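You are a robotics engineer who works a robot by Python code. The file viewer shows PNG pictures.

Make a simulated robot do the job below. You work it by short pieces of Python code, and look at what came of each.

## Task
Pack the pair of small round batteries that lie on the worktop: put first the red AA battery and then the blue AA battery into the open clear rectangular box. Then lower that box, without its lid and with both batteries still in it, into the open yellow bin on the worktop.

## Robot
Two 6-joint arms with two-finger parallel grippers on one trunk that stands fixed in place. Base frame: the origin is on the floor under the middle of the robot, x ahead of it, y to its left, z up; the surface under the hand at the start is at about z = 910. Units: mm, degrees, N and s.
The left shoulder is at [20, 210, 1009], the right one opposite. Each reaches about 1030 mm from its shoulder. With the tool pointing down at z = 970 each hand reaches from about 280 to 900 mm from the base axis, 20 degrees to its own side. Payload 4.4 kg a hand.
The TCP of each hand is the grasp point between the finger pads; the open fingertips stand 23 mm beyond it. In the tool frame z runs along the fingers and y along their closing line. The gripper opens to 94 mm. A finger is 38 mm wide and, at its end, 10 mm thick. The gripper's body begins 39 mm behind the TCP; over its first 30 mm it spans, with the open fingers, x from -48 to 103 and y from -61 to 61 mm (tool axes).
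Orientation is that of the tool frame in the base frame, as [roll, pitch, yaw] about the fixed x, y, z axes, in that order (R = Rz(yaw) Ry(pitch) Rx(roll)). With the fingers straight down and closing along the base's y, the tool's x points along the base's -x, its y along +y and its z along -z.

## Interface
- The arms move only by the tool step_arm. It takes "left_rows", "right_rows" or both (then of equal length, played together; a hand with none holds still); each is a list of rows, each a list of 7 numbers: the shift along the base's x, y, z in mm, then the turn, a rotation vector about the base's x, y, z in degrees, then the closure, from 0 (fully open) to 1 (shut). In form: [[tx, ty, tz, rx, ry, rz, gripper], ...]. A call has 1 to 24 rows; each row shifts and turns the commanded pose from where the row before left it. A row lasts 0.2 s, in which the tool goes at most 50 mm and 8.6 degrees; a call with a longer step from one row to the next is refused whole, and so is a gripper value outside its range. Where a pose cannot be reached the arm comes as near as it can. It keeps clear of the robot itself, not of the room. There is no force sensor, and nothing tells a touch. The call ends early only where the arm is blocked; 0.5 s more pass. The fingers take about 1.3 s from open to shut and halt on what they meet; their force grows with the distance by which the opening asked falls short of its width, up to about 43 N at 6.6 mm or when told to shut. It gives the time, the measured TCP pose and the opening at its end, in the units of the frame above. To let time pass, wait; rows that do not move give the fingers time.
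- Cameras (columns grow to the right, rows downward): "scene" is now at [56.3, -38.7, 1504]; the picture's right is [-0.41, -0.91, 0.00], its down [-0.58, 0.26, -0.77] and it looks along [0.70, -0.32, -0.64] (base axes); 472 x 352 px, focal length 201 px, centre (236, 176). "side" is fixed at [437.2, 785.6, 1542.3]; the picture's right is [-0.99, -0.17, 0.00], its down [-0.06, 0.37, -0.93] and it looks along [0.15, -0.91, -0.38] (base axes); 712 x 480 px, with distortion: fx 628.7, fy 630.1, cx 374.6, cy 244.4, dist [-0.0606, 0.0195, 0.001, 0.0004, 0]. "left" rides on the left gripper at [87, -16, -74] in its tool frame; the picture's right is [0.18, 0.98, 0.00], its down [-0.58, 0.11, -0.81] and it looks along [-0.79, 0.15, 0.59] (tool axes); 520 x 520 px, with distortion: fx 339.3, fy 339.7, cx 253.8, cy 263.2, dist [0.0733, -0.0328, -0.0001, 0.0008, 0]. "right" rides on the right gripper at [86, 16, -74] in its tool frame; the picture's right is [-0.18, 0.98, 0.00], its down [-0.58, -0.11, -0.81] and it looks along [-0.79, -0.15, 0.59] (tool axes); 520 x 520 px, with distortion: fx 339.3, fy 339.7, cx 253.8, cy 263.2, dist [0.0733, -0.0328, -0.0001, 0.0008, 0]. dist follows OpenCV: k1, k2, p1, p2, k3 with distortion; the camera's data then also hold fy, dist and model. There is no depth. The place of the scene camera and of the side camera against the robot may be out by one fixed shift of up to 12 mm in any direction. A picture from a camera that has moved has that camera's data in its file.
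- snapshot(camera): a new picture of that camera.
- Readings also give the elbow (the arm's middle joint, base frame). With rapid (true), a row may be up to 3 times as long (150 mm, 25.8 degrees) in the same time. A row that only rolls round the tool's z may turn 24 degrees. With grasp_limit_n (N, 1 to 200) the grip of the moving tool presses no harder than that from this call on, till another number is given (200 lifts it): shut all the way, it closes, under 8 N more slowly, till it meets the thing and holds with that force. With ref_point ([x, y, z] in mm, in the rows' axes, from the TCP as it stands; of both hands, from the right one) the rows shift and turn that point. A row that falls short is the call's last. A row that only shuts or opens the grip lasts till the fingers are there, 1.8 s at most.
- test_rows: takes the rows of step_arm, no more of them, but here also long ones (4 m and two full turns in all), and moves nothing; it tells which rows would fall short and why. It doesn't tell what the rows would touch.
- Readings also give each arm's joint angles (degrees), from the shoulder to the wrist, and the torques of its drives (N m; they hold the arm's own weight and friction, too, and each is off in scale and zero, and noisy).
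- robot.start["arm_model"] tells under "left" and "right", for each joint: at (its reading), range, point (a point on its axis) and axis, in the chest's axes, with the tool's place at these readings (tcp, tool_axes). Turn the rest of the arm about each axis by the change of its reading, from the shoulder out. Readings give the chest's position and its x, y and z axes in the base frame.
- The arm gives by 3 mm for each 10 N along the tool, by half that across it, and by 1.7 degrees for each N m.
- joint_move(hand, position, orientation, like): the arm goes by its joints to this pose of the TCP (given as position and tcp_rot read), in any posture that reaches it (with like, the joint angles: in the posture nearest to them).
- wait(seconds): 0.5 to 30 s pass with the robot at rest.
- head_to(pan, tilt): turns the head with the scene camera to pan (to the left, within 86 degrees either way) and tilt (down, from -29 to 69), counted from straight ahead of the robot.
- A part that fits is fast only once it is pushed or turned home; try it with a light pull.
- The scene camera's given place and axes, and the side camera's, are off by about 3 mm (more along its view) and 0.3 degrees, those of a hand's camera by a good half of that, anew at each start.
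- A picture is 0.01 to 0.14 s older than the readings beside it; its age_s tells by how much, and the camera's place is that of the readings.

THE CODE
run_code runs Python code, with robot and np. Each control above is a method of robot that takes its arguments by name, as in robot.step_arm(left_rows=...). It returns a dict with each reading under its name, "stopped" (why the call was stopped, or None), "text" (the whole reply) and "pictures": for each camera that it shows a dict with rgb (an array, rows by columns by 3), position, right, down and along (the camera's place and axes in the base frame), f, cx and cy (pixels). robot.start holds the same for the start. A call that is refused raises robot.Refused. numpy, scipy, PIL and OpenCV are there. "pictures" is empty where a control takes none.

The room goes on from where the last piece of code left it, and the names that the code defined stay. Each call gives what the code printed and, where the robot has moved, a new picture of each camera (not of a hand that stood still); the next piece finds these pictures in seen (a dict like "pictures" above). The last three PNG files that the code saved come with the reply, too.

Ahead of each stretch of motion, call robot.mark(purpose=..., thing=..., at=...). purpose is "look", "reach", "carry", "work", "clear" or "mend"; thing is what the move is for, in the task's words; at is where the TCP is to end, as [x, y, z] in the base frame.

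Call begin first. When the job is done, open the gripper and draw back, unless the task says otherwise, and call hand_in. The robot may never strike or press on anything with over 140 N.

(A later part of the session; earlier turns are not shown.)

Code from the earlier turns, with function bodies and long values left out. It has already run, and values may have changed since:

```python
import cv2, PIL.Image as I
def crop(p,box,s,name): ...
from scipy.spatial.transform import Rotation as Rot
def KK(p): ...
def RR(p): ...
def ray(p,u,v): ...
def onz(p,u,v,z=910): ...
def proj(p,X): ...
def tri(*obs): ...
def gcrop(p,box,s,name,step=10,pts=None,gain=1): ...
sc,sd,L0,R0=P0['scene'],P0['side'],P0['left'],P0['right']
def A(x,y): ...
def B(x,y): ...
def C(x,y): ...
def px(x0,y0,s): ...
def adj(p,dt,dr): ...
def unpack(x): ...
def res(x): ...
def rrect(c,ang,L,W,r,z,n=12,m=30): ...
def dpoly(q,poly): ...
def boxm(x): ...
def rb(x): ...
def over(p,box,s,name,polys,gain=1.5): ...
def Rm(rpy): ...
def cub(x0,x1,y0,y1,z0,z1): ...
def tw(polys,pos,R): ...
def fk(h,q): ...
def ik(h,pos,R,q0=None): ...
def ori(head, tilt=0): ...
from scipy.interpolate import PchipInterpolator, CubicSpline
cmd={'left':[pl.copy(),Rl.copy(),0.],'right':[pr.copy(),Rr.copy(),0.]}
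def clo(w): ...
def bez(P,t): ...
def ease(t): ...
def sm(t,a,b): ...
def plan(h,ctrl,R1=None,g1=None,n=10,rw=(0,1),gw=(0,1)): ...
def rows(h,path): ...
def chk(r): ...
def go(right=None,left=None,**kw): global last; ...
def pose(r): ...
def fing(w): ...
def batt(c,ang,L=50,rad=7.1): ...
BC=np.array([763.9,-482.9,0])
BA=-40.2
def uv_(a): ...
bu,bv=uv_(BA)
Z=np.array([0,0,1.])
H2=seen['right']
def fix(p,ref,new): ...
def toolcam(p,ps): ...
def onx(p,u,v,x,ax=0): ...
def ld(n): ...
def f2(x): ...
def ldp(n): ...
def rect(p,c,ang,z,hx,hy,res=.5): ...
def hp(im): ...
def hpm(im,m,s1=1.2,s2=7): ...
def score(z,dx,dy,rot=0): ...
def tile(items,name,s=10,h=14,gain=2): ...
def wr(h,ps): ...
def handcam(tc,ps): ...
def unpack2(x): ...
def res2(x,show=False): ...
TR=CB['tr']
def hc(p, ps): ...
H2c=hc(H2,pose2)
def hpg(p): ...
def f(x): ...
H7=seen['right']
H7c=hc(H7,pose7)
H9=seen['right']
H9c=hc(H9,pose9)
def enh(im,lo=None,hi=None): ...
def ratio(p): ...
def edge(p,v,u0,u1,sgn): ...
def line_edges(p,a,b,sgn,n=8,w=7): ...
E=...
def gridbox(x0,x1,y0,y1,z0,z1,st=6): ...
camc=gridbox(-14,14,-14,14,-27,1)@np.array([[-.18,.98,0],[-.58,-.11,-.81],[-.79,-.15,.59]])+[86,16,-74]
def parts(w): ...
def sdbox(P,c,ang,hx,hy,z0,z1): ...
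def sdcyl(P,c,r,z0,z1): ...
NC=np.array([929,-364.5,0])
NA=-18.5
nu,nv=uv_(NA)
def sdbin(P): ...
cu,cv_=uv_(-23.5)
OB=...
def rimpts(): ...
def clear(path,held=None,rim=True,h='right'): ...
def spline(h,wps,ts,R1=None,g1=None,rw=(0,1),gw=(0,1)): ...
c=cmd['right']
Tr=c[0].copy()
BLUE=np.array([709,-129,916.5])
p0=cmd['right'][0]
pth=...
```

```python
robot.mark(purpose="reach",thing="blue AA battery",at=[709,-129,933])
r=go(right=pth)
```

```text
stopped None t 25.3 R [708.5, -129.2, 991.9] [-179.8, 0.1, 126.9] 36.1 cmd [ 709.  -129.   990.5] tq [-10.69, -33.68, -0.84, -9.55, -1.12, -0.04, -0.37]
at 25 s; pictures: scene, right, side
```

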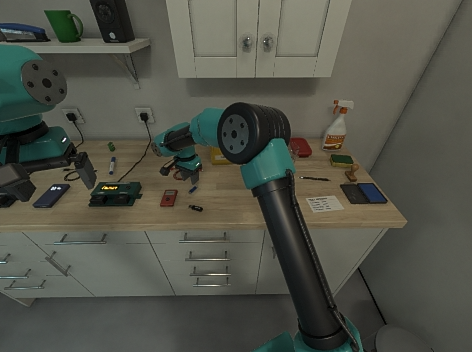

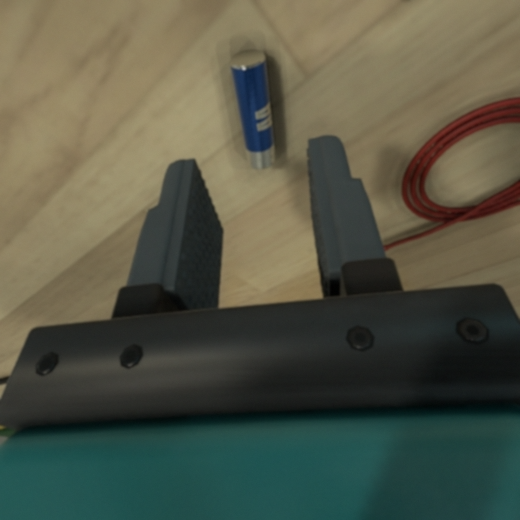

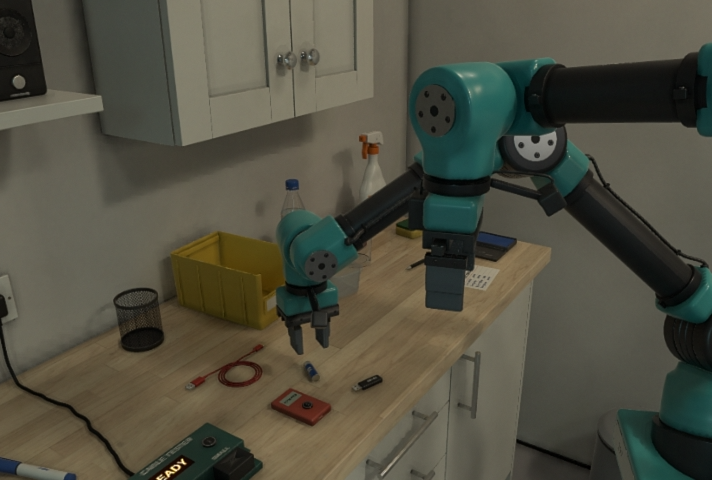

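```python
H11=seen['right'];pose11=pose(last);H11c=hc(H11,pose11)
gcrop(H11,(200,35,300,185),6,'a.png',gain=1.6)
a=onz(H11c,248.5,60,916.5);b=onz(H11c,261.5,160,916.5);print((a+b)/2,np.linalg.norm(b-a),np.degrees(np.arctan2(*(b-a)[1::-1])))
over(H11c,(200,35,300,185),6,'b.png',batt((a+b)/2,np.degrees(np.arctan2(*(b-a)[1::-1])),49))
```

```text
[ 709.13227146 -130.96324405  916.5       ] 48.144385971958926 -56.422714073356445
at 25 s; pictures: a.png, b.png
```

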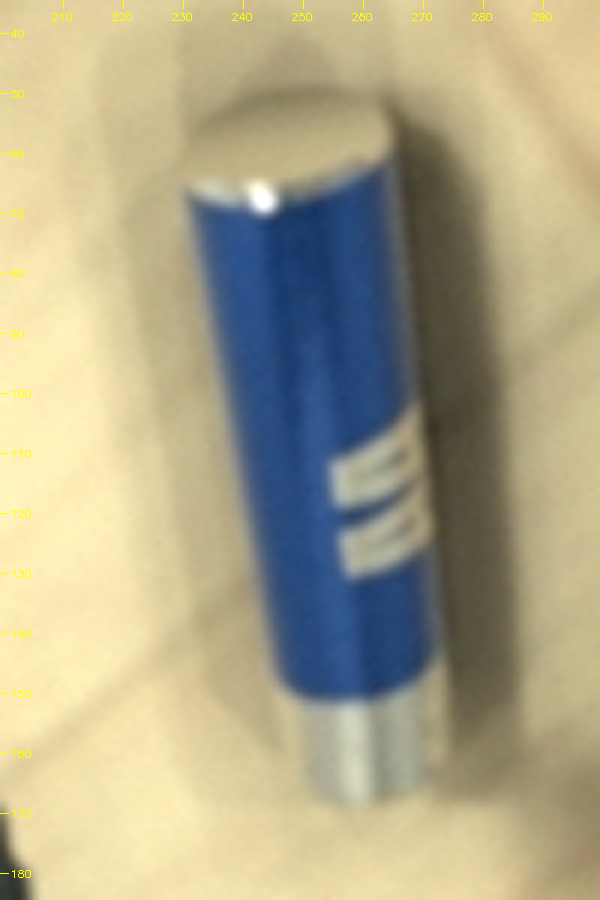

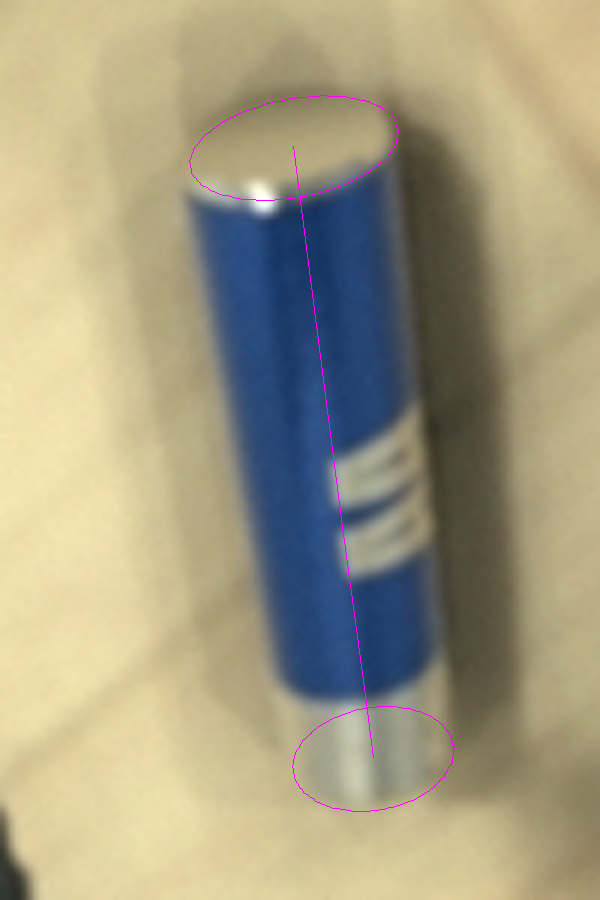

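```python
robot.mark(purpose="reach",thing="blue AA battery",at=[709,-130.5,932.5])
T=np.array([709,-130.2,931.6])
pth=plan('right',[T+25*Z,T],ori(-56.5),g1=clo(28),n=6,rw=(0,.7))
pth+=[(T,ori(-56.5),clo(28)),(T,ori(-56.5),1.0)]
r=go(right=pth,grasp_limit_n=38)
```

```text
stopped None t 27.7 R [709.5, -130.5, 932.6] [-180.0, 0.0, 123.2] 12.7 cmd [ 709.  -130.2  931.6] tq [-11.39, -32.41, -0.41, -7.67, -0.66, -0.01, -0.37]
at 28 s; pictures: scene, right, side
```

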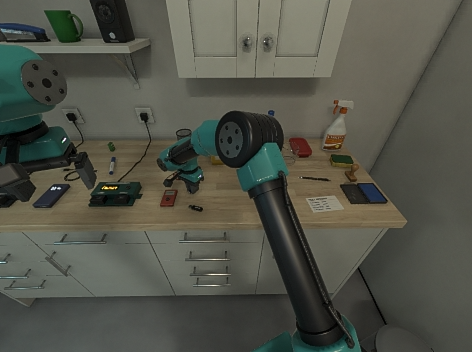

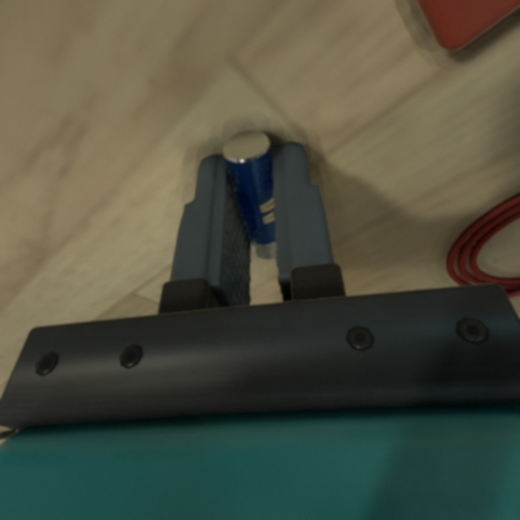

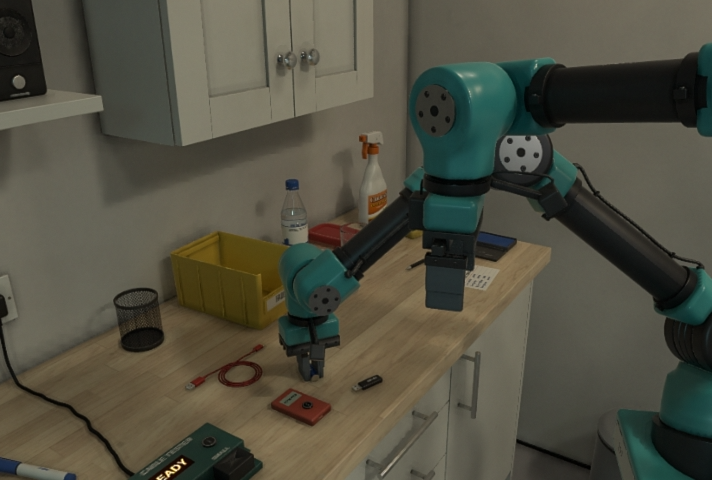

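```python
T=BC-31*bu-5*bv
robot.mark(purpose="carry",thing="blue AA battery",at=(T+938*Z).round().tolist())
p0=cmd['right'][0]
pth=spline('right',[p0+[-2,-6,40],np.array([696,-215,1022]),np.array([692,-370,1040]),T+1008*Z],[3,7,11,16],ori(BA),rw=(.15,.9))
print(chk(rows('right',pth)),np.array([p[0] for p in pth]).round());clear(pth,held=(13,gridbox(-26,26,-7,7,9,23)))
t=robot.test_rows(right_rows=rows('right',pth));print(t['text'])
```

```text
(16, np.float64(40.9), np.float64(2.1)) [[ 709. -130.  938.]
 [ 708. -131.  953.]
 [ 707. -136.  972.]
 [ 705. -146.  988.]
 [ 703. -163. 1001.]
 [ 700. -185. 1012.]
 [ 696. -215. 1022.]
 [ 692. -251. 1031.]
 [ 689. -291. 1037.]
 [ 688. -332. 1041.]
 [ 692. -370. 1040.]
 [ 701. -403. 1035.]
 [ 712. -430. 1027.]
 [ 724. -450. 1018.]
 [ 733. -462. 1011.]
 [ 737. -467. 1008.]]
{'body-bin': (39, 14.5), 'fing-rim': (30, 14.0), 'held-rim': (27, 14.5)} min elbow 61.0
every row is in reach
at 28 s; pictures: scene, side
```

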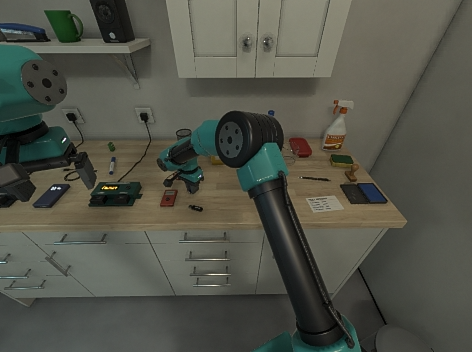

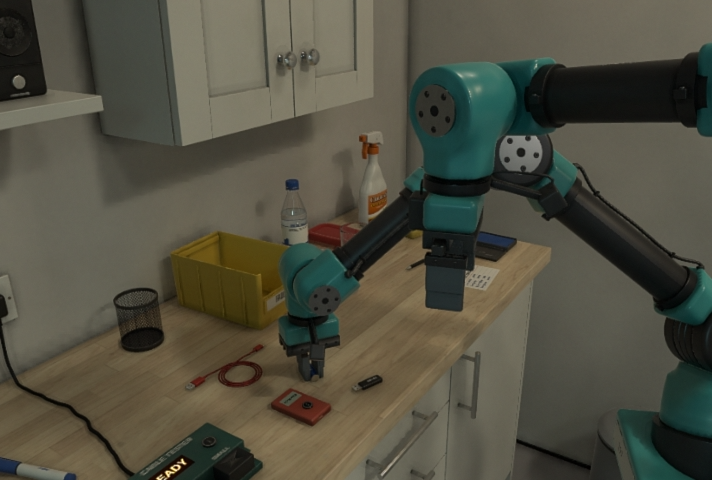

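```python
r=go(right=pth)
```

```text
stopped None t 31.3 R [739.2, -466.5, 1010.1] [-179.6, -0.2, 139.7] 12.7 cmd [ 737.  -466.7 1008. ] tq [-11.85, -36.98, -0.63, -9.33, -1.26, -0.01, -0.33]
at 31 s; pictures: scene, right, side
```

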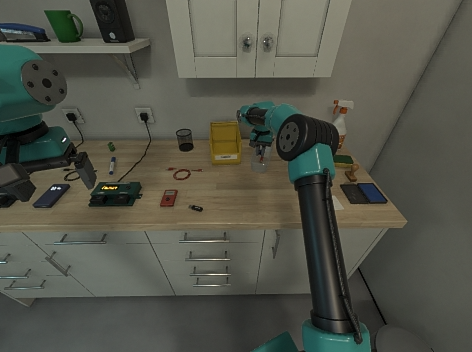

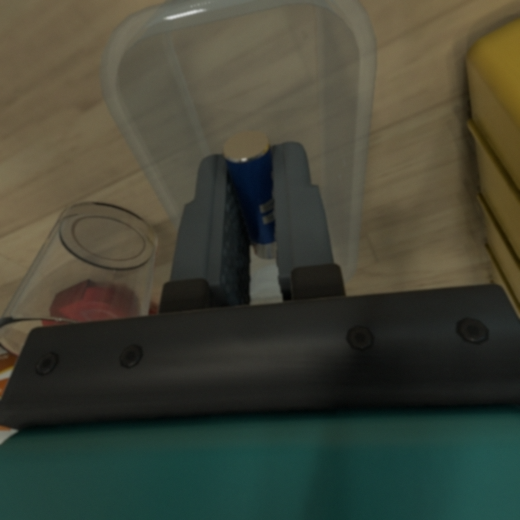

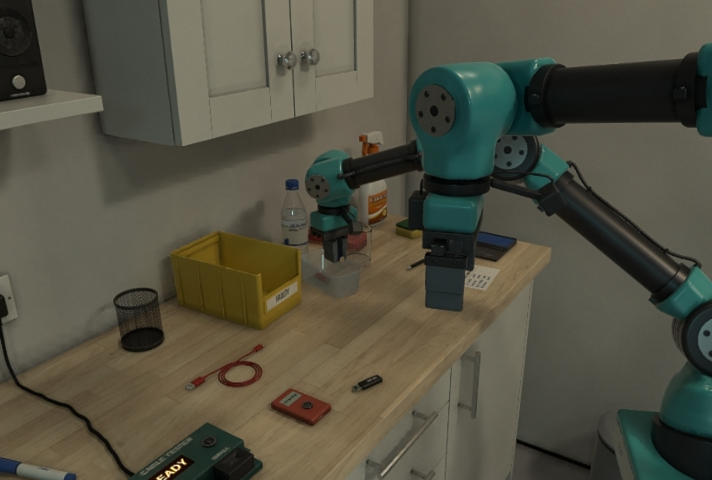

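```python
H12=seen['right'];pose12=pose(last);H12c=hc(H12,pose12)
def rview(p,c,ang,z,name,hx=110,hy=80):
    a=rect(p,c,ang,z,hx,hy,.2)
    g=np.clip((a.astype(float)-40)*2.4,0,255).astype(np.uint8)
    for k in range(-70,71,10): cv2.line(g,(0,int((hy-k)/.2)),(20,int((hy-k)/.2)),(255,0,255),1);cv2.putText(g,str(k),(22,int((hy-k)/.2)+4),0,.4,(255,0,255),1)
    for k in range(-100,101,10): cv2.line(g,(int((hx+k)/.2),0),(int((hx+k)/.2),20),(255,0,255),1);cv2.putText(g,str(k),(int((hx+k)/.2)-8,32),0,.4,(255,0,255),1)
    I.fromarray(g).save(name)
rview(H12c,BC,BA,967.5,'a.png')
gcrop(seen['side'],(285,230,385,310),10,'b.png',gain=1.7)
gcrop(seen['scene'],(235,130,295,185),14,'c.png',gain=1.7)
```

```text
at 31 s; pictures: a.png, b.png, c.png
```

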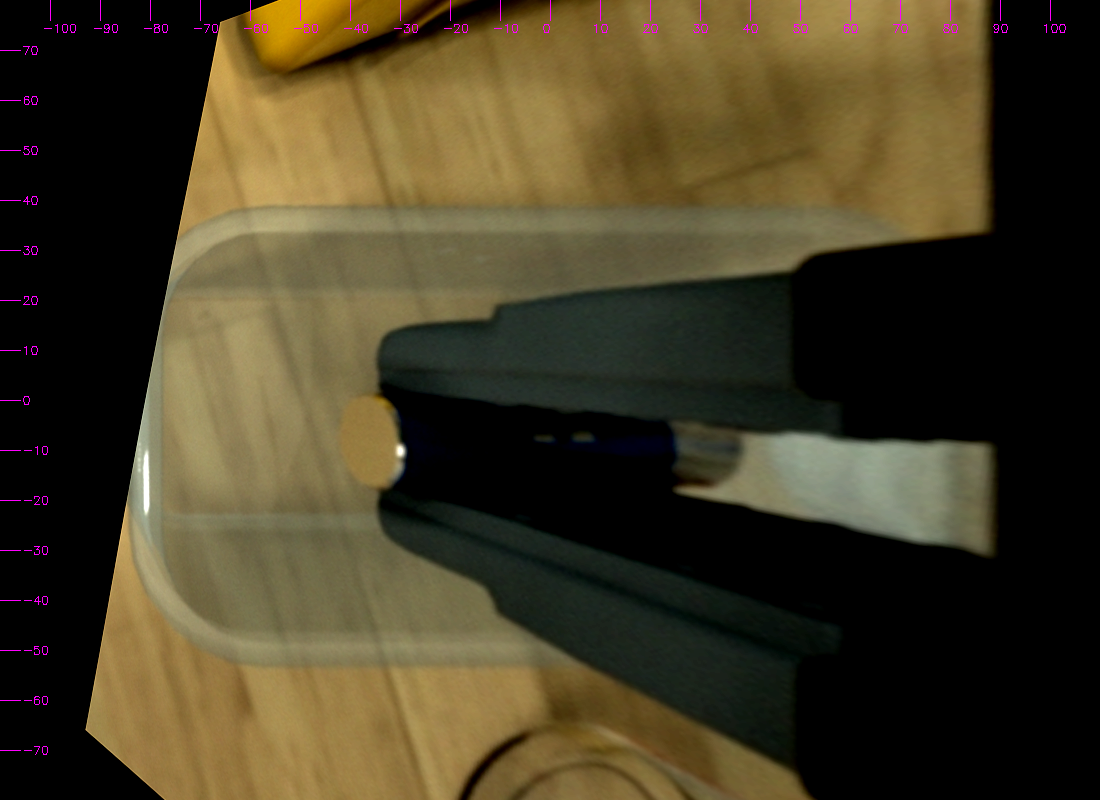

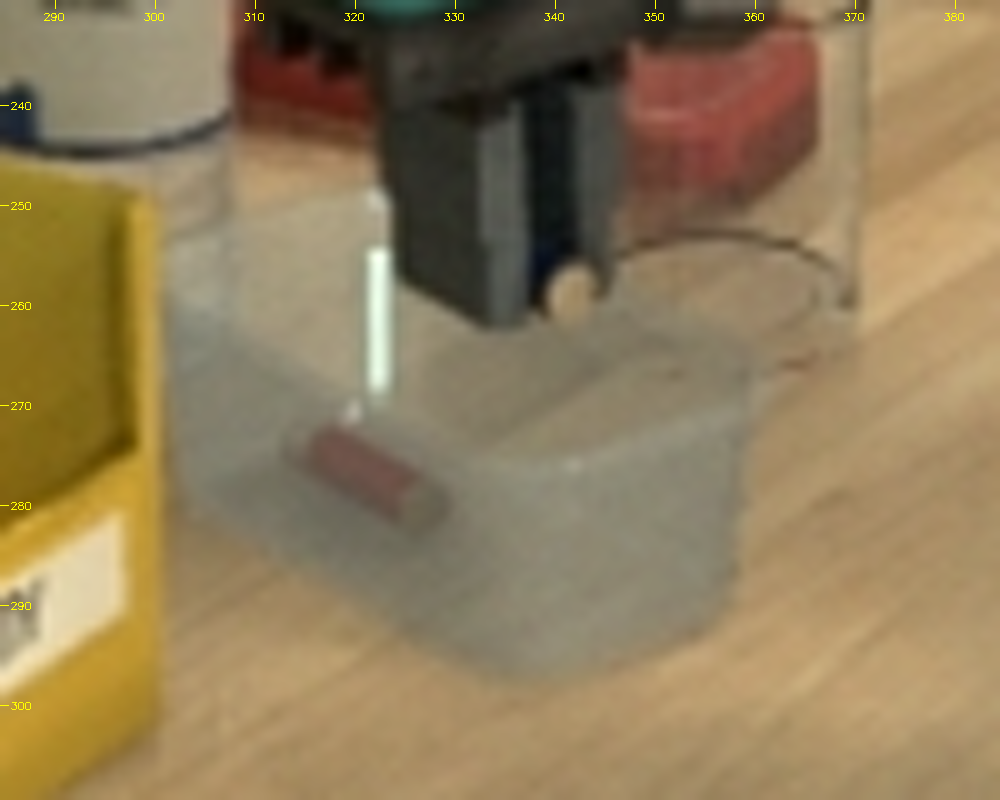

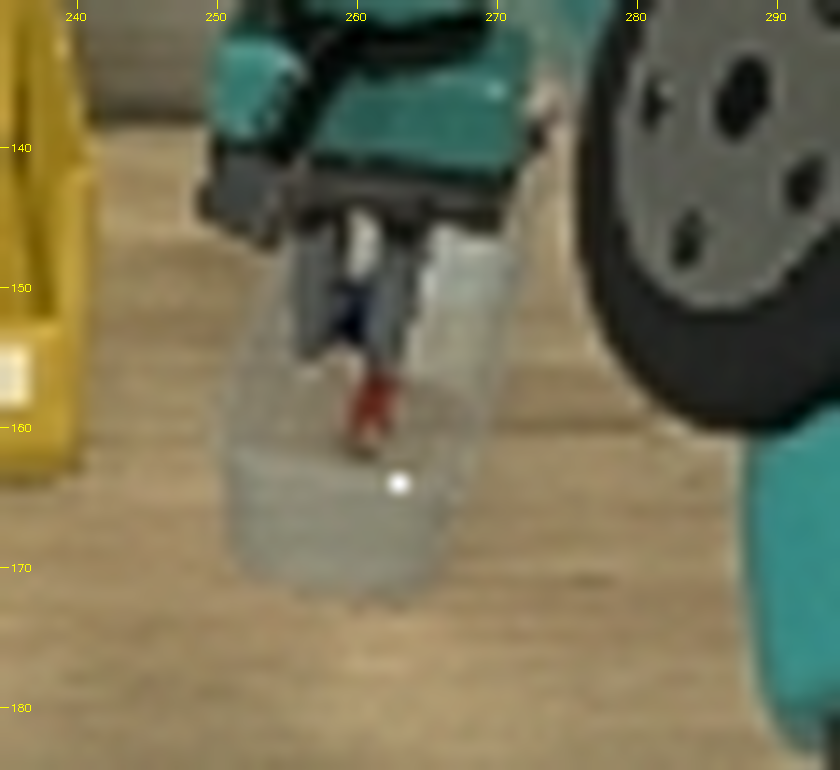

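```python
BC=BC-1.5*bu-7.1*bv
T=BC-32*bu-1*bv
pth=plan('right',[T+980*Z,T+937.0*Z],n=6)
r=go(right=pth)
```

```text
stopped None t 32.9 R [732.3, -467.4, 937.1] [-179.6, -0.1, 139.7] 12.7 cmd [ 733.1 -467.5  937. ] tq [-12.05, -37.09, -0.59, -9.72, -1.0, 0.1, -0.41]
at 33 s; pictures: scene, right, side
```

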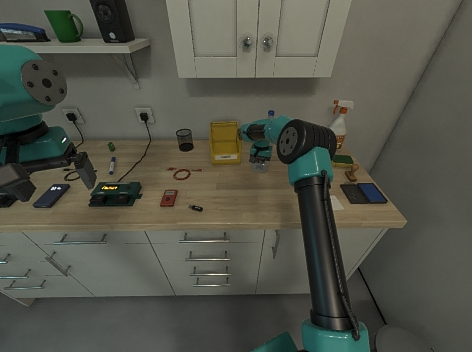

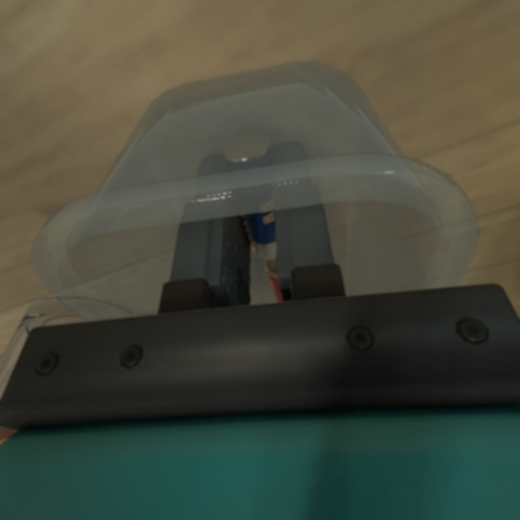

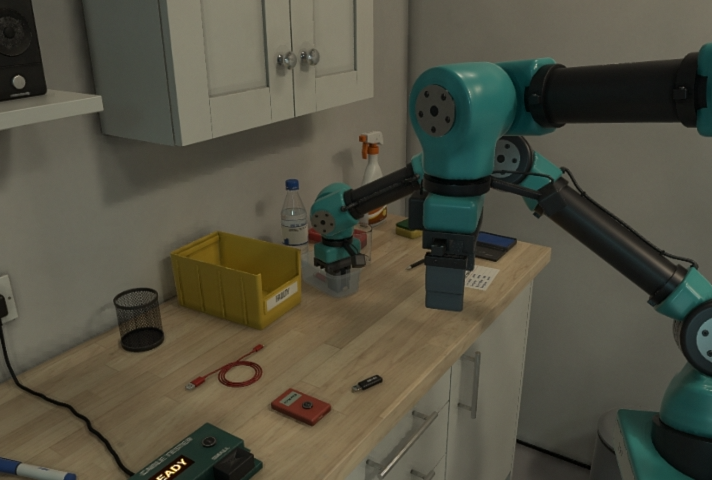

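```python
H13=seen['right'];pose13=pose(last)
c=cmd['right']
robot.mark(purpose="clear",thing="blue AA battery",at=c[0].round().tolist())
r=go(right=[(c[0]+.6*Z,c[1],clo(24))])
TILT=23
p0=cmd['right'][0]
PG=BC-100*bu+968*Z
pth=spline('right',[p0+36*Z,p0+72*Z-8*bu,BC-72*bu+1012*Z,PG],[2,4,8,13],ori(BA,TILT),0.,rw=(.25,.85),gw=(.2,.62))
print(chk(rows('right',pth)),np.array([[(p[0]-BC)@bu,(p[0]-BC)@bv,p[0][2],94*(1-p[2])] for p in pth]).round());clear(pth)
```

```text
stopped None t 33.5 R [733.3, -467.5, 938.0] [179.8, -0.2, 139.7] 23.7 cmd [ 733.1 -467.5  937.6] tq [-11.61, -37.0, -0.53, -9.96, -1.01, 0.2, -0.36]
(13, np.float64(24.0), np.float64(4.6)) [[-3.200e+01 -1.000e+00  9.500e+02  2.400e+01]
 [-3.200e+01 -1.000e+00  9.740e+02  2.400e+01]
 [-3.500e+01 -1.000e+00  9.950e+02  2.500e+01]
 [-4.000e+01 -1.000e+00  1.010e+03  3.500e+01]
 [-4.700e+01 -1.000e+00  1.018e+03  5.200e+01]
 [-5.500e+01 -1.000e+00  1.021e+03  7.200e+01]
 [-6.300e+01 -0.000e+00  1.019e+03  8.800e+01]
 [-7.200e+01 -0.000e+00  1.012e+03  9.400e+01]
 [-8.000e+01  0.000e+00  1.002e+03  9.400e+01]
 [-8.800e+01  0.000e+00  9.900e+02  9.400e+01]
 [-9.400e+01  0.000e+00  9.790e+02  9.400e+01]
 [-9.800e+01  0.000e+00  9.710e+02  9.400e+01]
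 [-1.000e+02 -0.000e+00  9.680e+02  9.400e+01]]
{'fing-bin': (36, 7.0), 'body-bin': (40, 1.0), 'arm-bin': (41, 0.5), 'fing-rim': (3, 10.5), 'body-rim': (15, 0.5)} min elbow 64.0
at 34 s; pictures: scene, right, side
```

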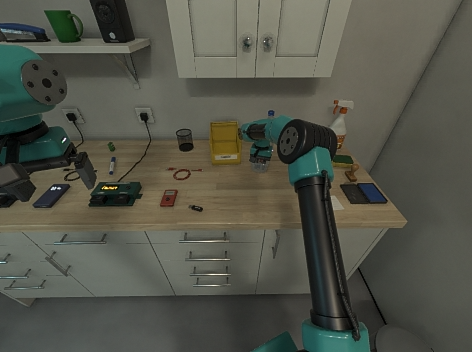

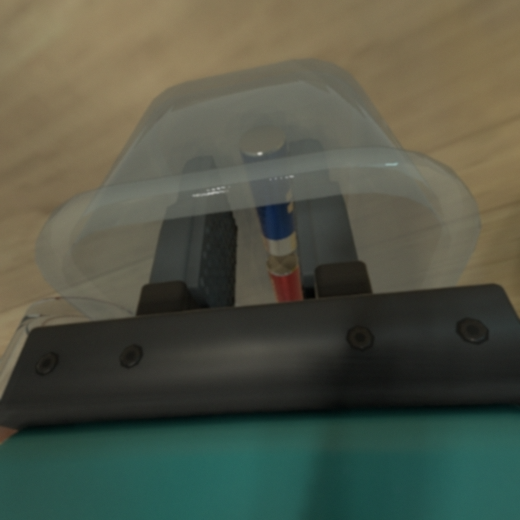

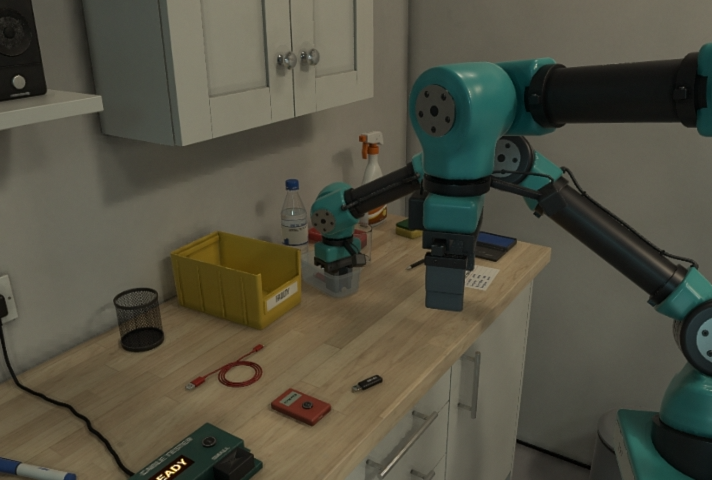

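```python
np.set_printoptions(suppress=True)
PG=BC-103*bu+968*Z
pth=spline('right',[p0+36*Z,p0+70*Z-10*bu,BC-88*bu+1010*Z,PG],[2,4,9,13],ori(BA,TILT),0.,rw=(.25,.85),gw=(.2,.6))
print(chk(rows('right',pth)),np.array([[(p[0]-BC)@bu,(p[0]-BC)@bv,p[0][2],94*(1-p[2])] for p in pth]).round());clear(pth)
t=robot.test_rows(right_rows=rows('right',pth));print(t['text'])
robot.mark(purpose="reach",thing="clear rectangular box",at=(BC-22*bu+967*Z).round().tolist())
if 'every row' in t['text']: r=go(right=pth)
```

```text
(13, np.float64(23.8), np.float64(4.6)) [[ -32.   -1.  950.   24.]
 [ -32.   -1.  974.   24.]
 [ -36.   -1.  994.   25.]
 [ -42.   -1. 1008.   36.]
 [ -50.   -1. 1017.   55.]
 [ -60.   -1. 1022.   75.]
 [ -70.   -0. 1023.   90.]
 [ -80.   -0. 1019.   94.]
 [ -88.   -0. 1010.   94.]
 [ -95.    0.  997.   94.]
 [ -99.    0.  983.   94.]
 [-102.    0.  972.   94.]
 [-103.   -0.  968.   94.]]
{'fing-bin': (38, 7.0), 'body-bin': (40, 1.0), 'arm-bin': (41, 0.5), 'fing-rim': (6, 11.0), 'body-rim': (15, 0.5)} min elbow 65.0
every row is in reach
stopped None t 36.5 R [680.2, -421.4, 969.3] [-179.9, 23.2, 139.6] 93.2 cmd [ 679.5 -420.9  968. ] tq [-9.87, -30.56, -0.52, -9.1, -0.95, -0.07, -0.31]
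at 36 s; pictures: scene, right, side
```

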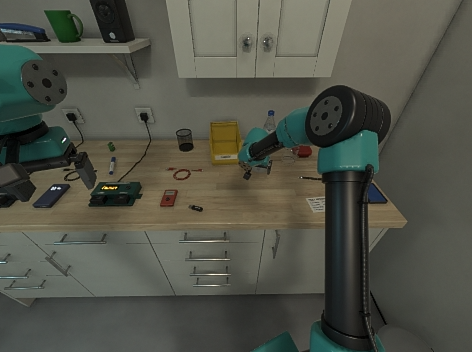

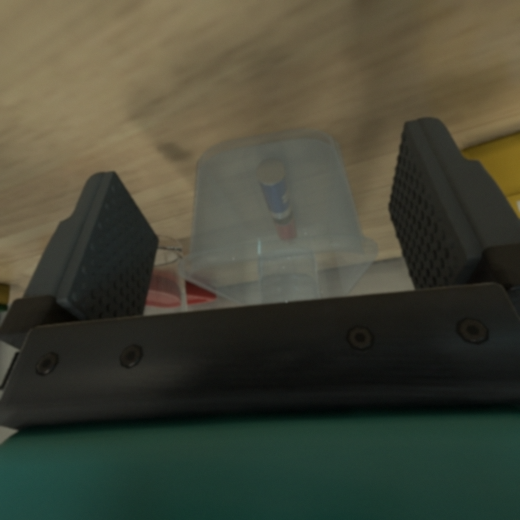

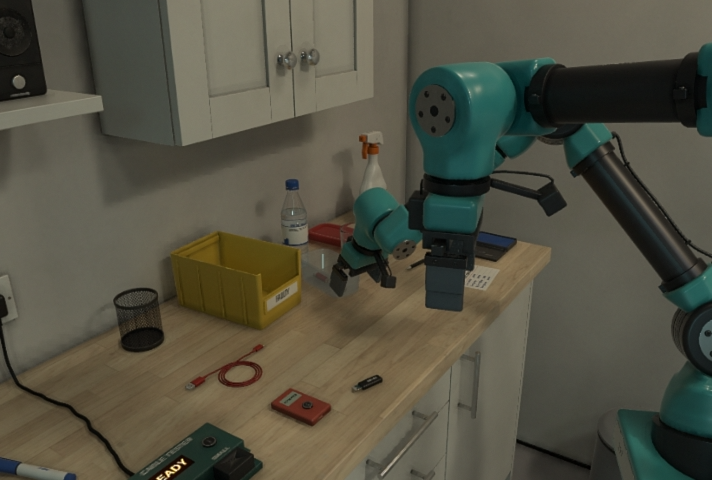

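```python
H14=seen['right'];pose14=pose(last);H14c=hc(H14,pose14)
H14t=handcam(TR,pose14);H14t['rgb']=H14['rgb']
gcrop(H14,(140,200,420,320),5,'a.png',gain=2.2)
over(H14t,(140,110,420,320),5,'b.png',[rrect(BC,BA,166,92.2,28,967.5)],2.2)
tile([(R0,113,171),(H14,113,171),(R0,405,121),(H14,405,121),(R0,158,242),(H14,158,242),(R0,389,206),(H14,389,206)],'c.png',s=10,h=14,gain=2.2)
```

```text
at 36 s; pictures: a.png, b.png, c.png
```

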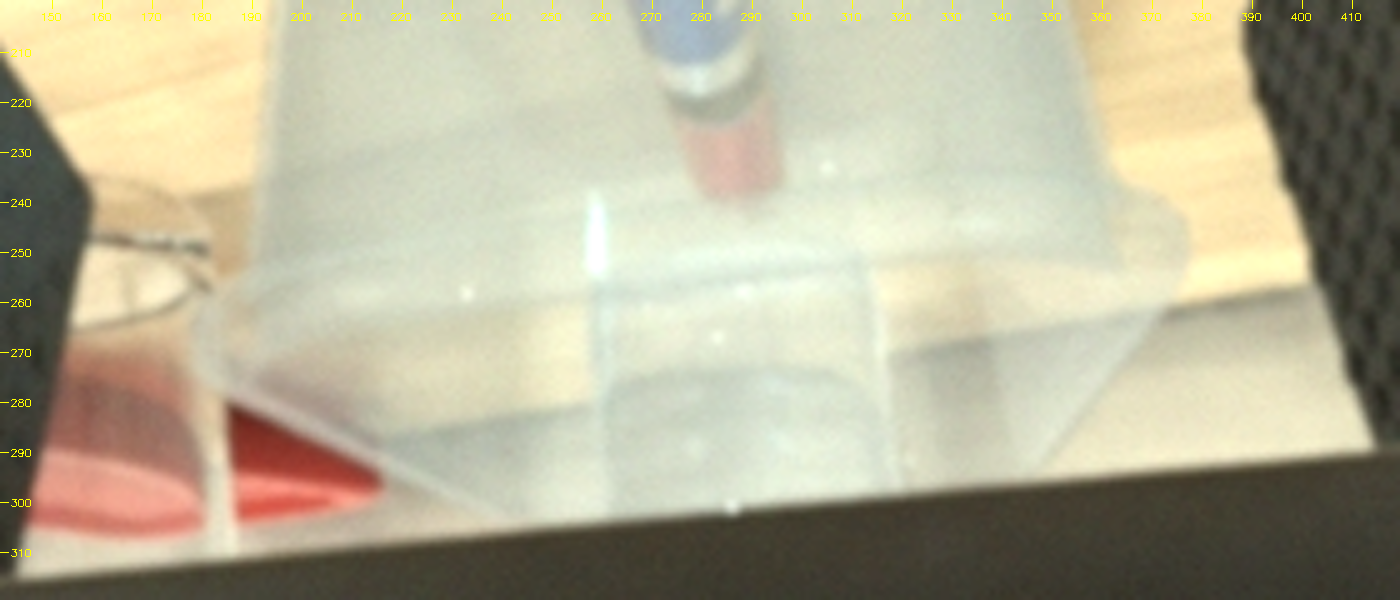

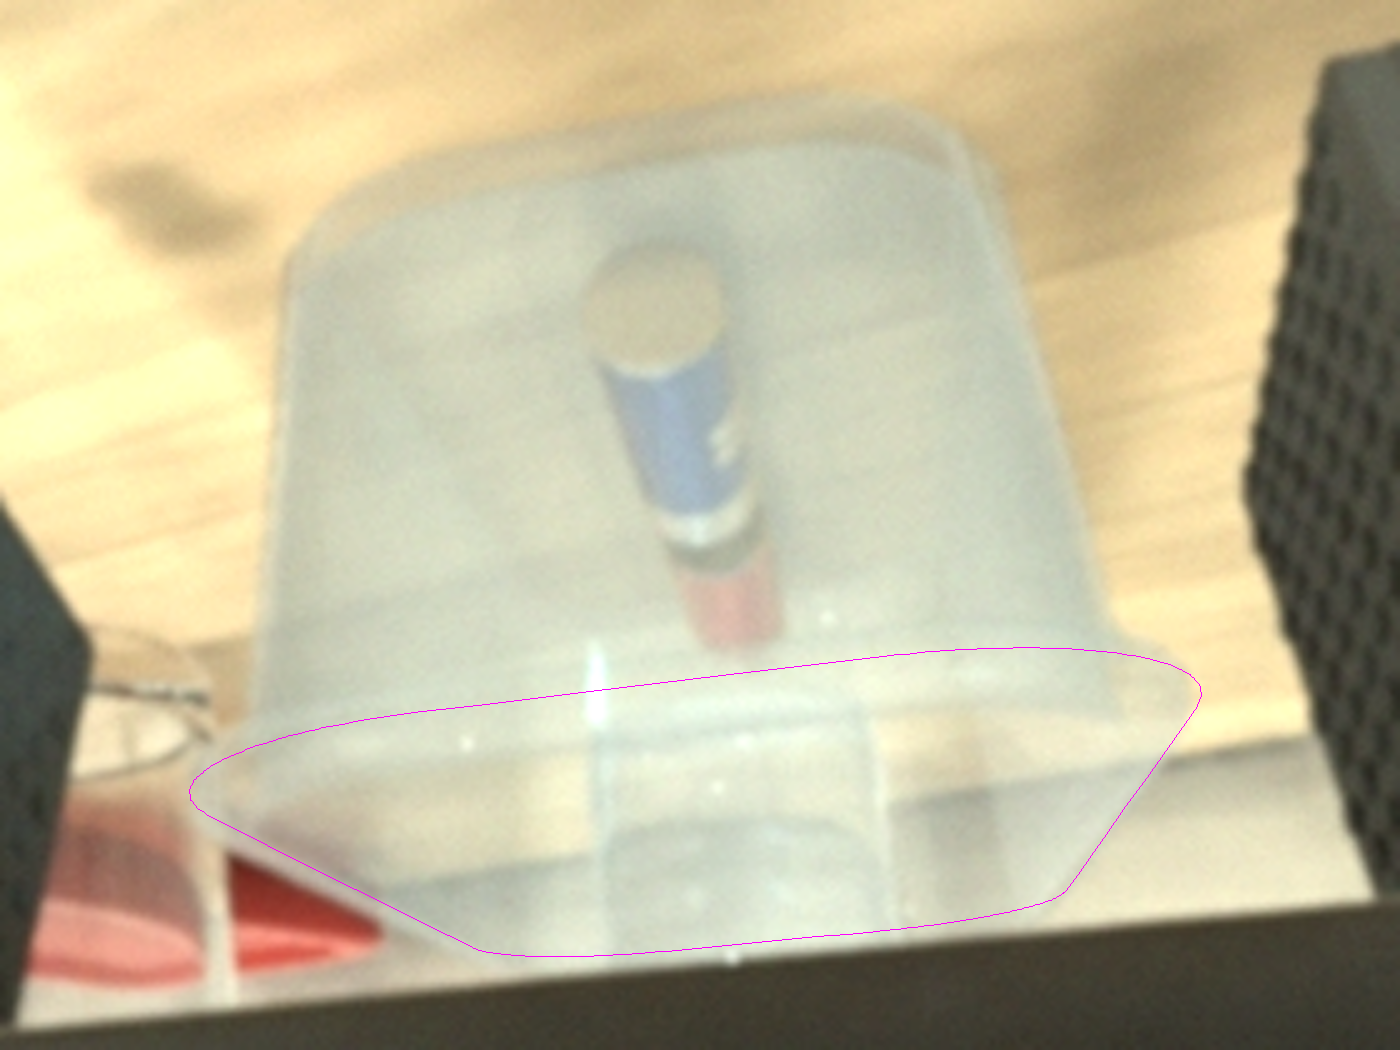

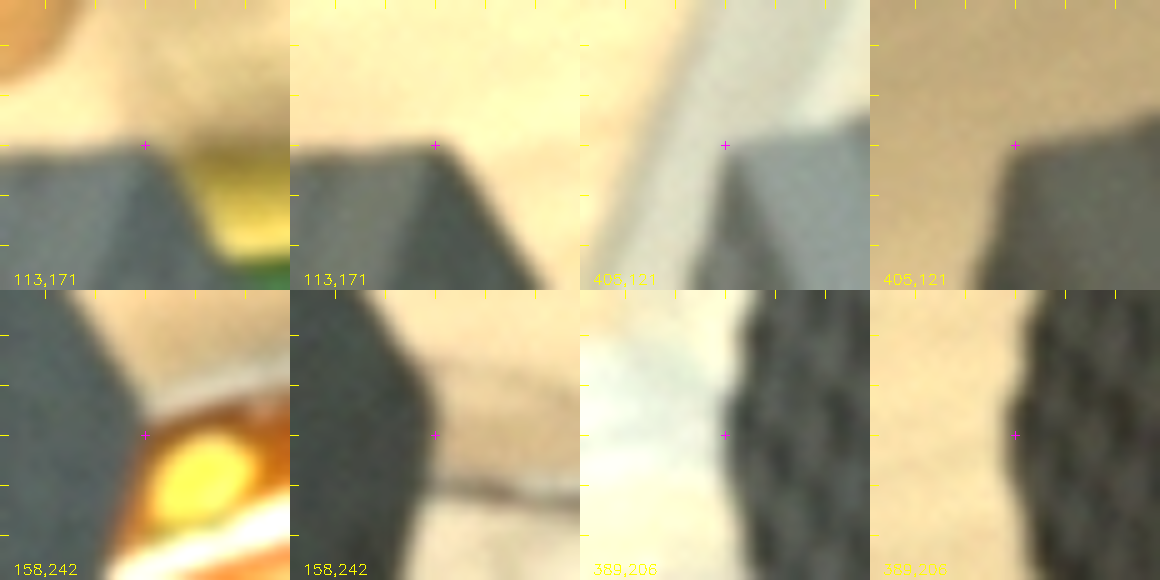

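```python
print('cam-based',(H14['position']-pose14[1]@np.array([85.4,15.5,-74.5])-cmd['right'][0])@np.array([bu,bv,Z]).T)
pth=plan('right',[BC-68*bu-1.0*bv+967*Z],n=5)
r=go(right=pth,grasp_limit_n=200)
H15=robot.snapshot(camera='right')['pictures']['right'];pose15=pose(last)
H15t=handcam(TR,pose15);H15t['rgb']=H15['rgb']
print((pose15[0]-BC)@np.array([bu,bv,Z]).T)
over(H15t,(100,100,440,320),4,'b.png',[rrect(BC,BA,166,92.2,28,967.5)],2.)
```

```text
cam-based [-0.03847993  0.3362044   0.79202559]
stopped None t 37.9 R [705.8, -445.1, 968.0] [-179.8, 23.0, 139.7] 93.2 cmd [ 705.6 -444.2  967. ] tq [-9.49, -31.82, -0.75, -10.23, -0.98, -0.05, -0.28]
[-67.27484986  -1.52960177 968.        ]
at 38 s; pictures: scene, right, side, b.png
```

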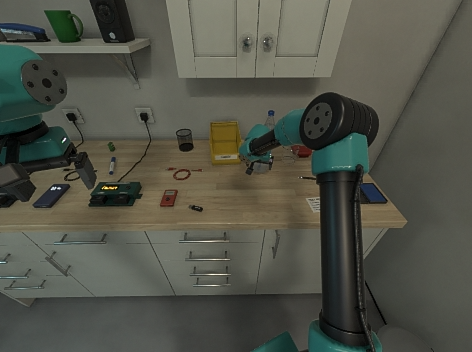

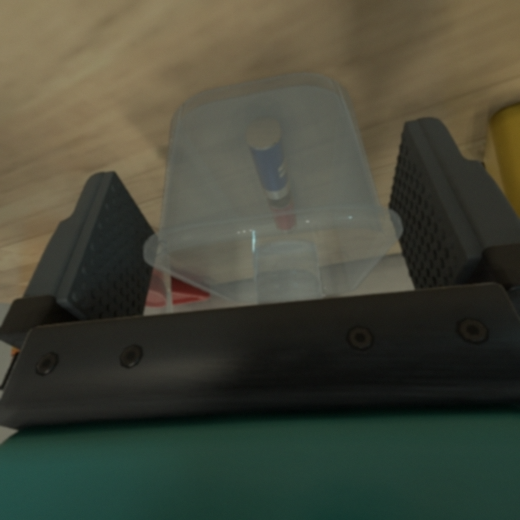

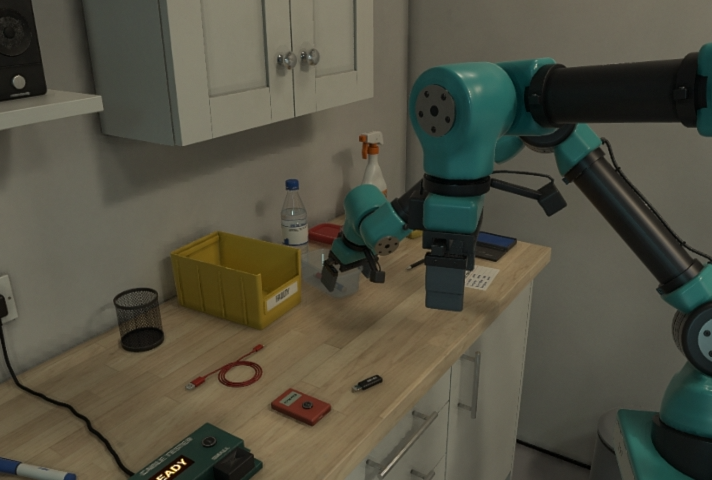

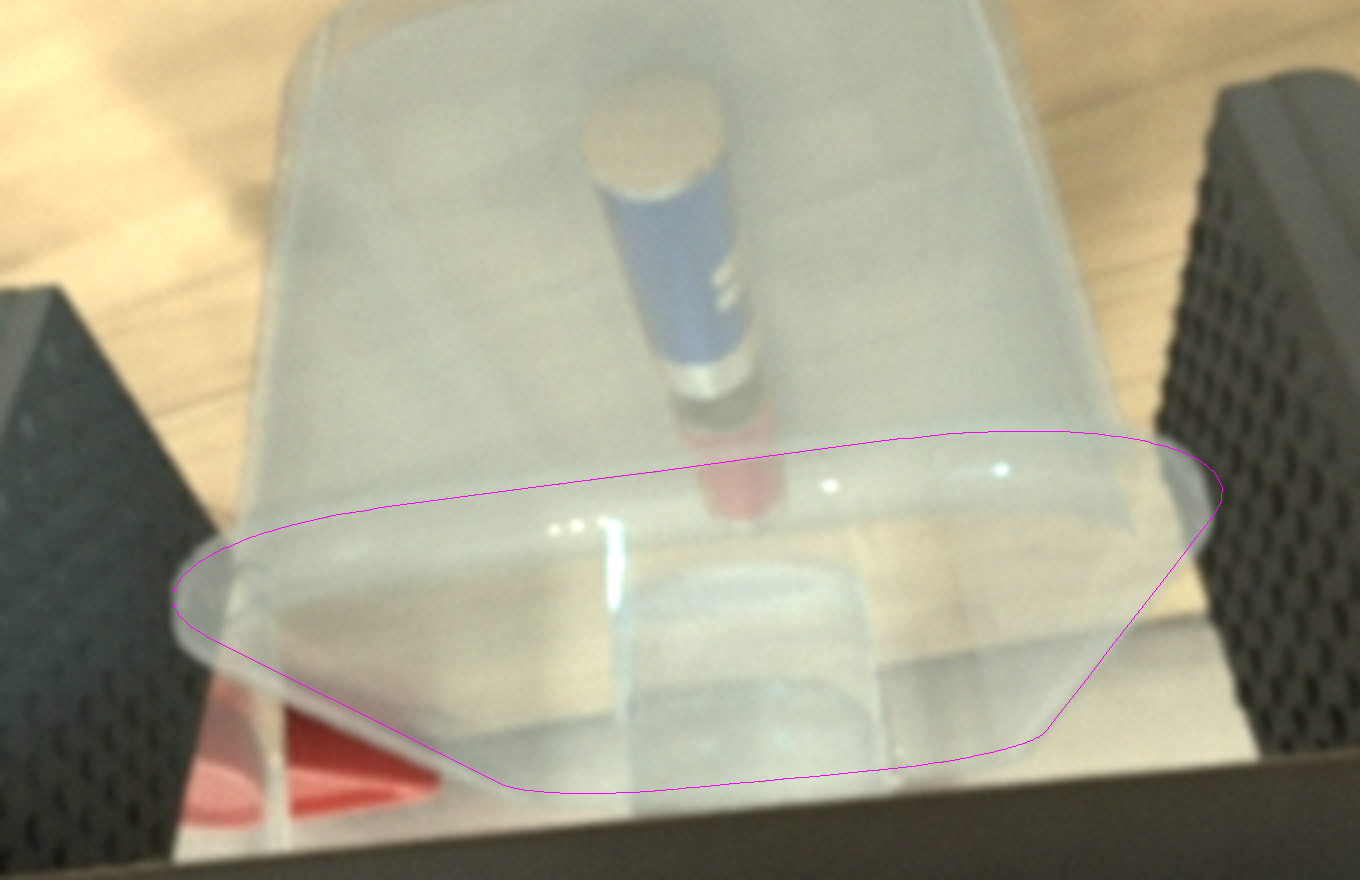

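```python
print('cam-based',(H15['position']-pose15[1]@np.array([85.4,15.5,-74.5])-BC)@np.array([bu,bv,Z]).T)
pth=plan('right',[BC-62*bu+.4*bv+967*Z,BC-55*bu+.4*bv+967*Z,BC-22*bu+.2*bv+967*Z],n=6)
r=go(right=pth)
H16=robot.snapshot(camera='right')['pictures']['right'];pose16=pose(last)
H16t=handcam(TR,pose16);H16t['rgb']=H16['rgb']
print((pose16[0]-BC)@np.array([bu,bv,Z]).T)
over(H16t,(0,0,520,330),2,'b.png',[rrect(BC,BA,166,92.2,28,968)],2.)
```

```text
cam-based [-66.924896    -0.94374584 967.64104859]
stopped None t 39.3 R [741.3, -473.2, 967.7] [179.9, 23.0, 139.7] 93.2 cmd [ 741.5 -473.   967. ] tq [-10.86, -33.6, -0.56, -9.47, -1.14, -0.15, -0.39]
[-22.02272982  -0.07852226 967.7       ]
at 39 s; pictures: scene, right, side, b.png
```

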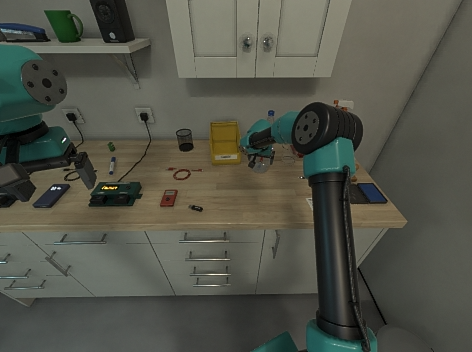

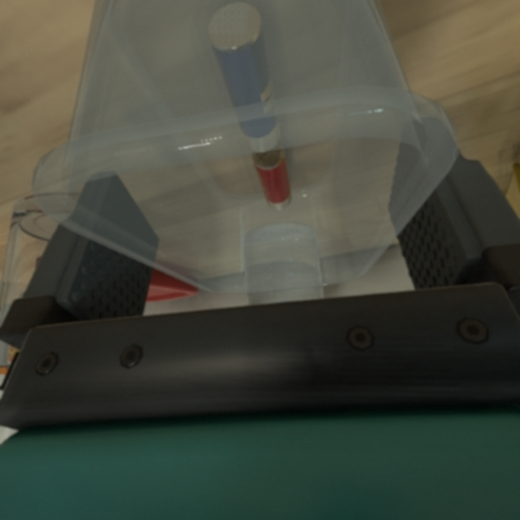

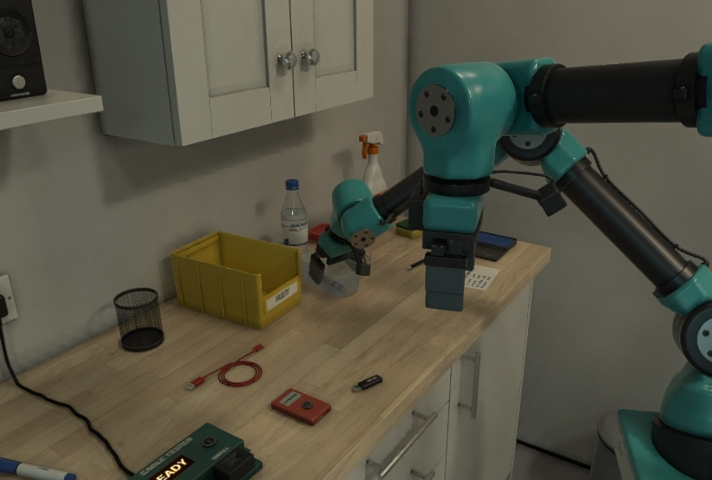

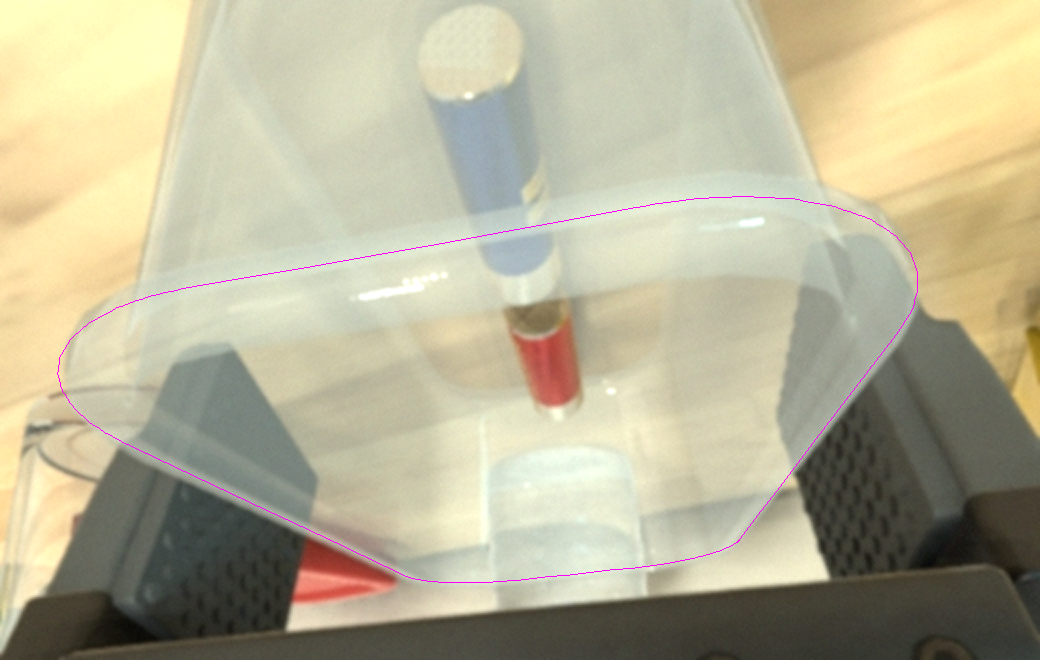

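```python
c=cmd['right']
r=go(right=[(c[0],c[1],1.0)],grasp_limit_n=30)
```

```text
stopped None t 40.1 R [741.2, -473.1, 967.7] [180.0, 23.0, 139.6] 89.7 cmd [ 741.5 -473.   967. ] tq [-11.55, -33.59, -1.03, -9.29, -1.1, -0.05, -0.36]
at 40 s; pictures: scene, right, side
```

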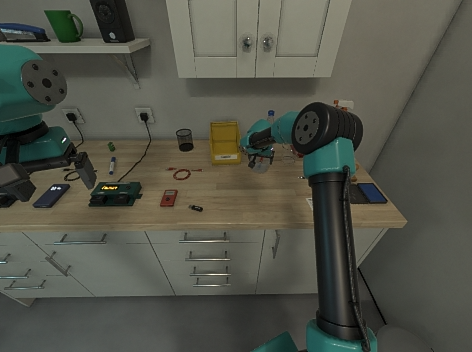

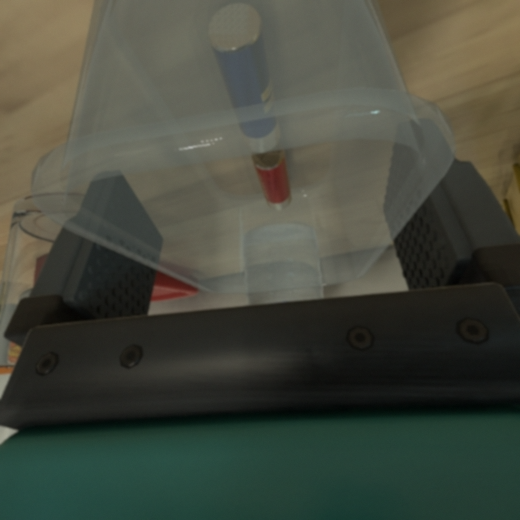

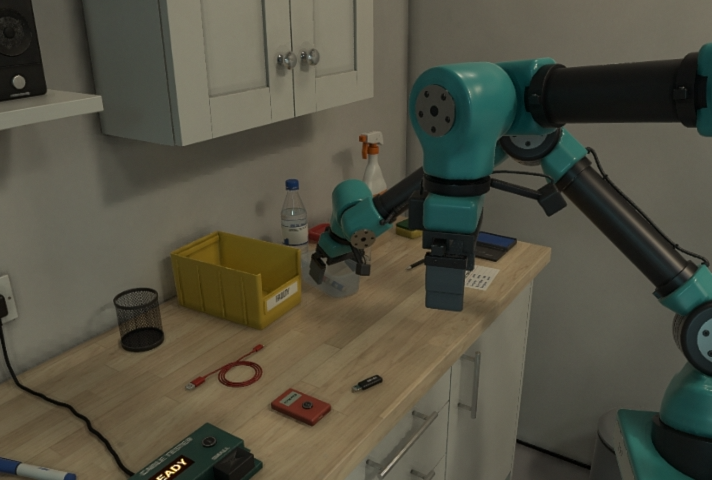

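```python
H17=seen['right'];pose17=pose(last)
def dens(r,k=6): return np.concatenate([np.linspace(a,b,k if np.linalg.norm(a-b)<10 else 20) for a,b in zip(r[:-1],r[1:])])[::3]
bw=np.vstack([dens(rrect(BC,BA,166,92.3,28,z)) for z in (965,970)]+[dens(rrect(BC,BA,146+13*t,70+15*t,18+6*t,909.3+56*t)) for t in np.linspace(0,1,8)])
HELD=(bw-pose17[0])@pose17[1]
def NP(s,l,z): return NC+(s-116)*nu+l*nv+z*Z
p0=cmd['right'][0];print((p0-NP(0,0,0))@np.array([nu,nv,Z]).T)
pA=plan('right',[p0+35*Z-3*bu],n=4)
save=list(cmd['right']);cmd['right']=list(pA[-1])
pB=spline('right',[NP(-27,-152,1075),NP(-12,-100,1114),NP(18,-22,1108),NP(56,0,1076)],[4,7,11,16],ori(NA,TILT),rw=(.15,.8))
print(chk(rows('right',pB)),np.array([(p[0]-NP(0,0,0))@np.array([nu,nv,Z]).T for p in pB]).round());clear(pB,held=(90,HELD),rim=False)
cmd['right']=list(pB[-1])
pC=plan('right',[NP(86,0,1050),NP(86,0,1020),NP(86,0,972)],n=8);clear(pC,held=(94,HELD),rim=False)
cmd['right']=save
print(robot.test_rows(right_rows=rows('right',pA+pB))['text'])
```

```text
[ -27.38523221 -162.3904855   967.        ]
(16, np.float64(24.5), np.float64(3.3)) [[ -30. -162. 1009.]
 [ -30. -162. 1028.]
 [ -29. -159. 1052.]
 [ -27. -152. 1075.]
 [ -23. -139. 1093.]
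 [ -18. -121. 1106.]
 [ -12. -100. 1114.]
 [  -6.  -78. 1118.]
 [   1.  -57. 1117.]
 [   9.  -38. 1114.]
 [  18.  -22. 1108.]
 [  28.  -11. 1100.]
 [  38.   -5. 1092.]
 [  47.   -1. 1084.]
 [  54.   -0. 1078.]
 [  56.    0. 1076.]]
{'fing-bin': (20, 16.0), 'body-bin': (40, 0.5), 'held-bin': (14, 11.5), 'held-bottle': (33, 2.0), 'held-glass': (43, 0.5), 'arm-cupb': (29, 16.0)} min elbow 43.0
{'fing-bin': (9, 5.5), 'body-bin': (18, 5.5), 'cam-bin': (24, 8.0), 'held-bin': (20, 6.5), 'arm-bin': (44, 8.0), 'arm-cupb': (29, 0.5)} min elbow 33.0
every row is in reach
at 40 s; pictures: scene, side
```

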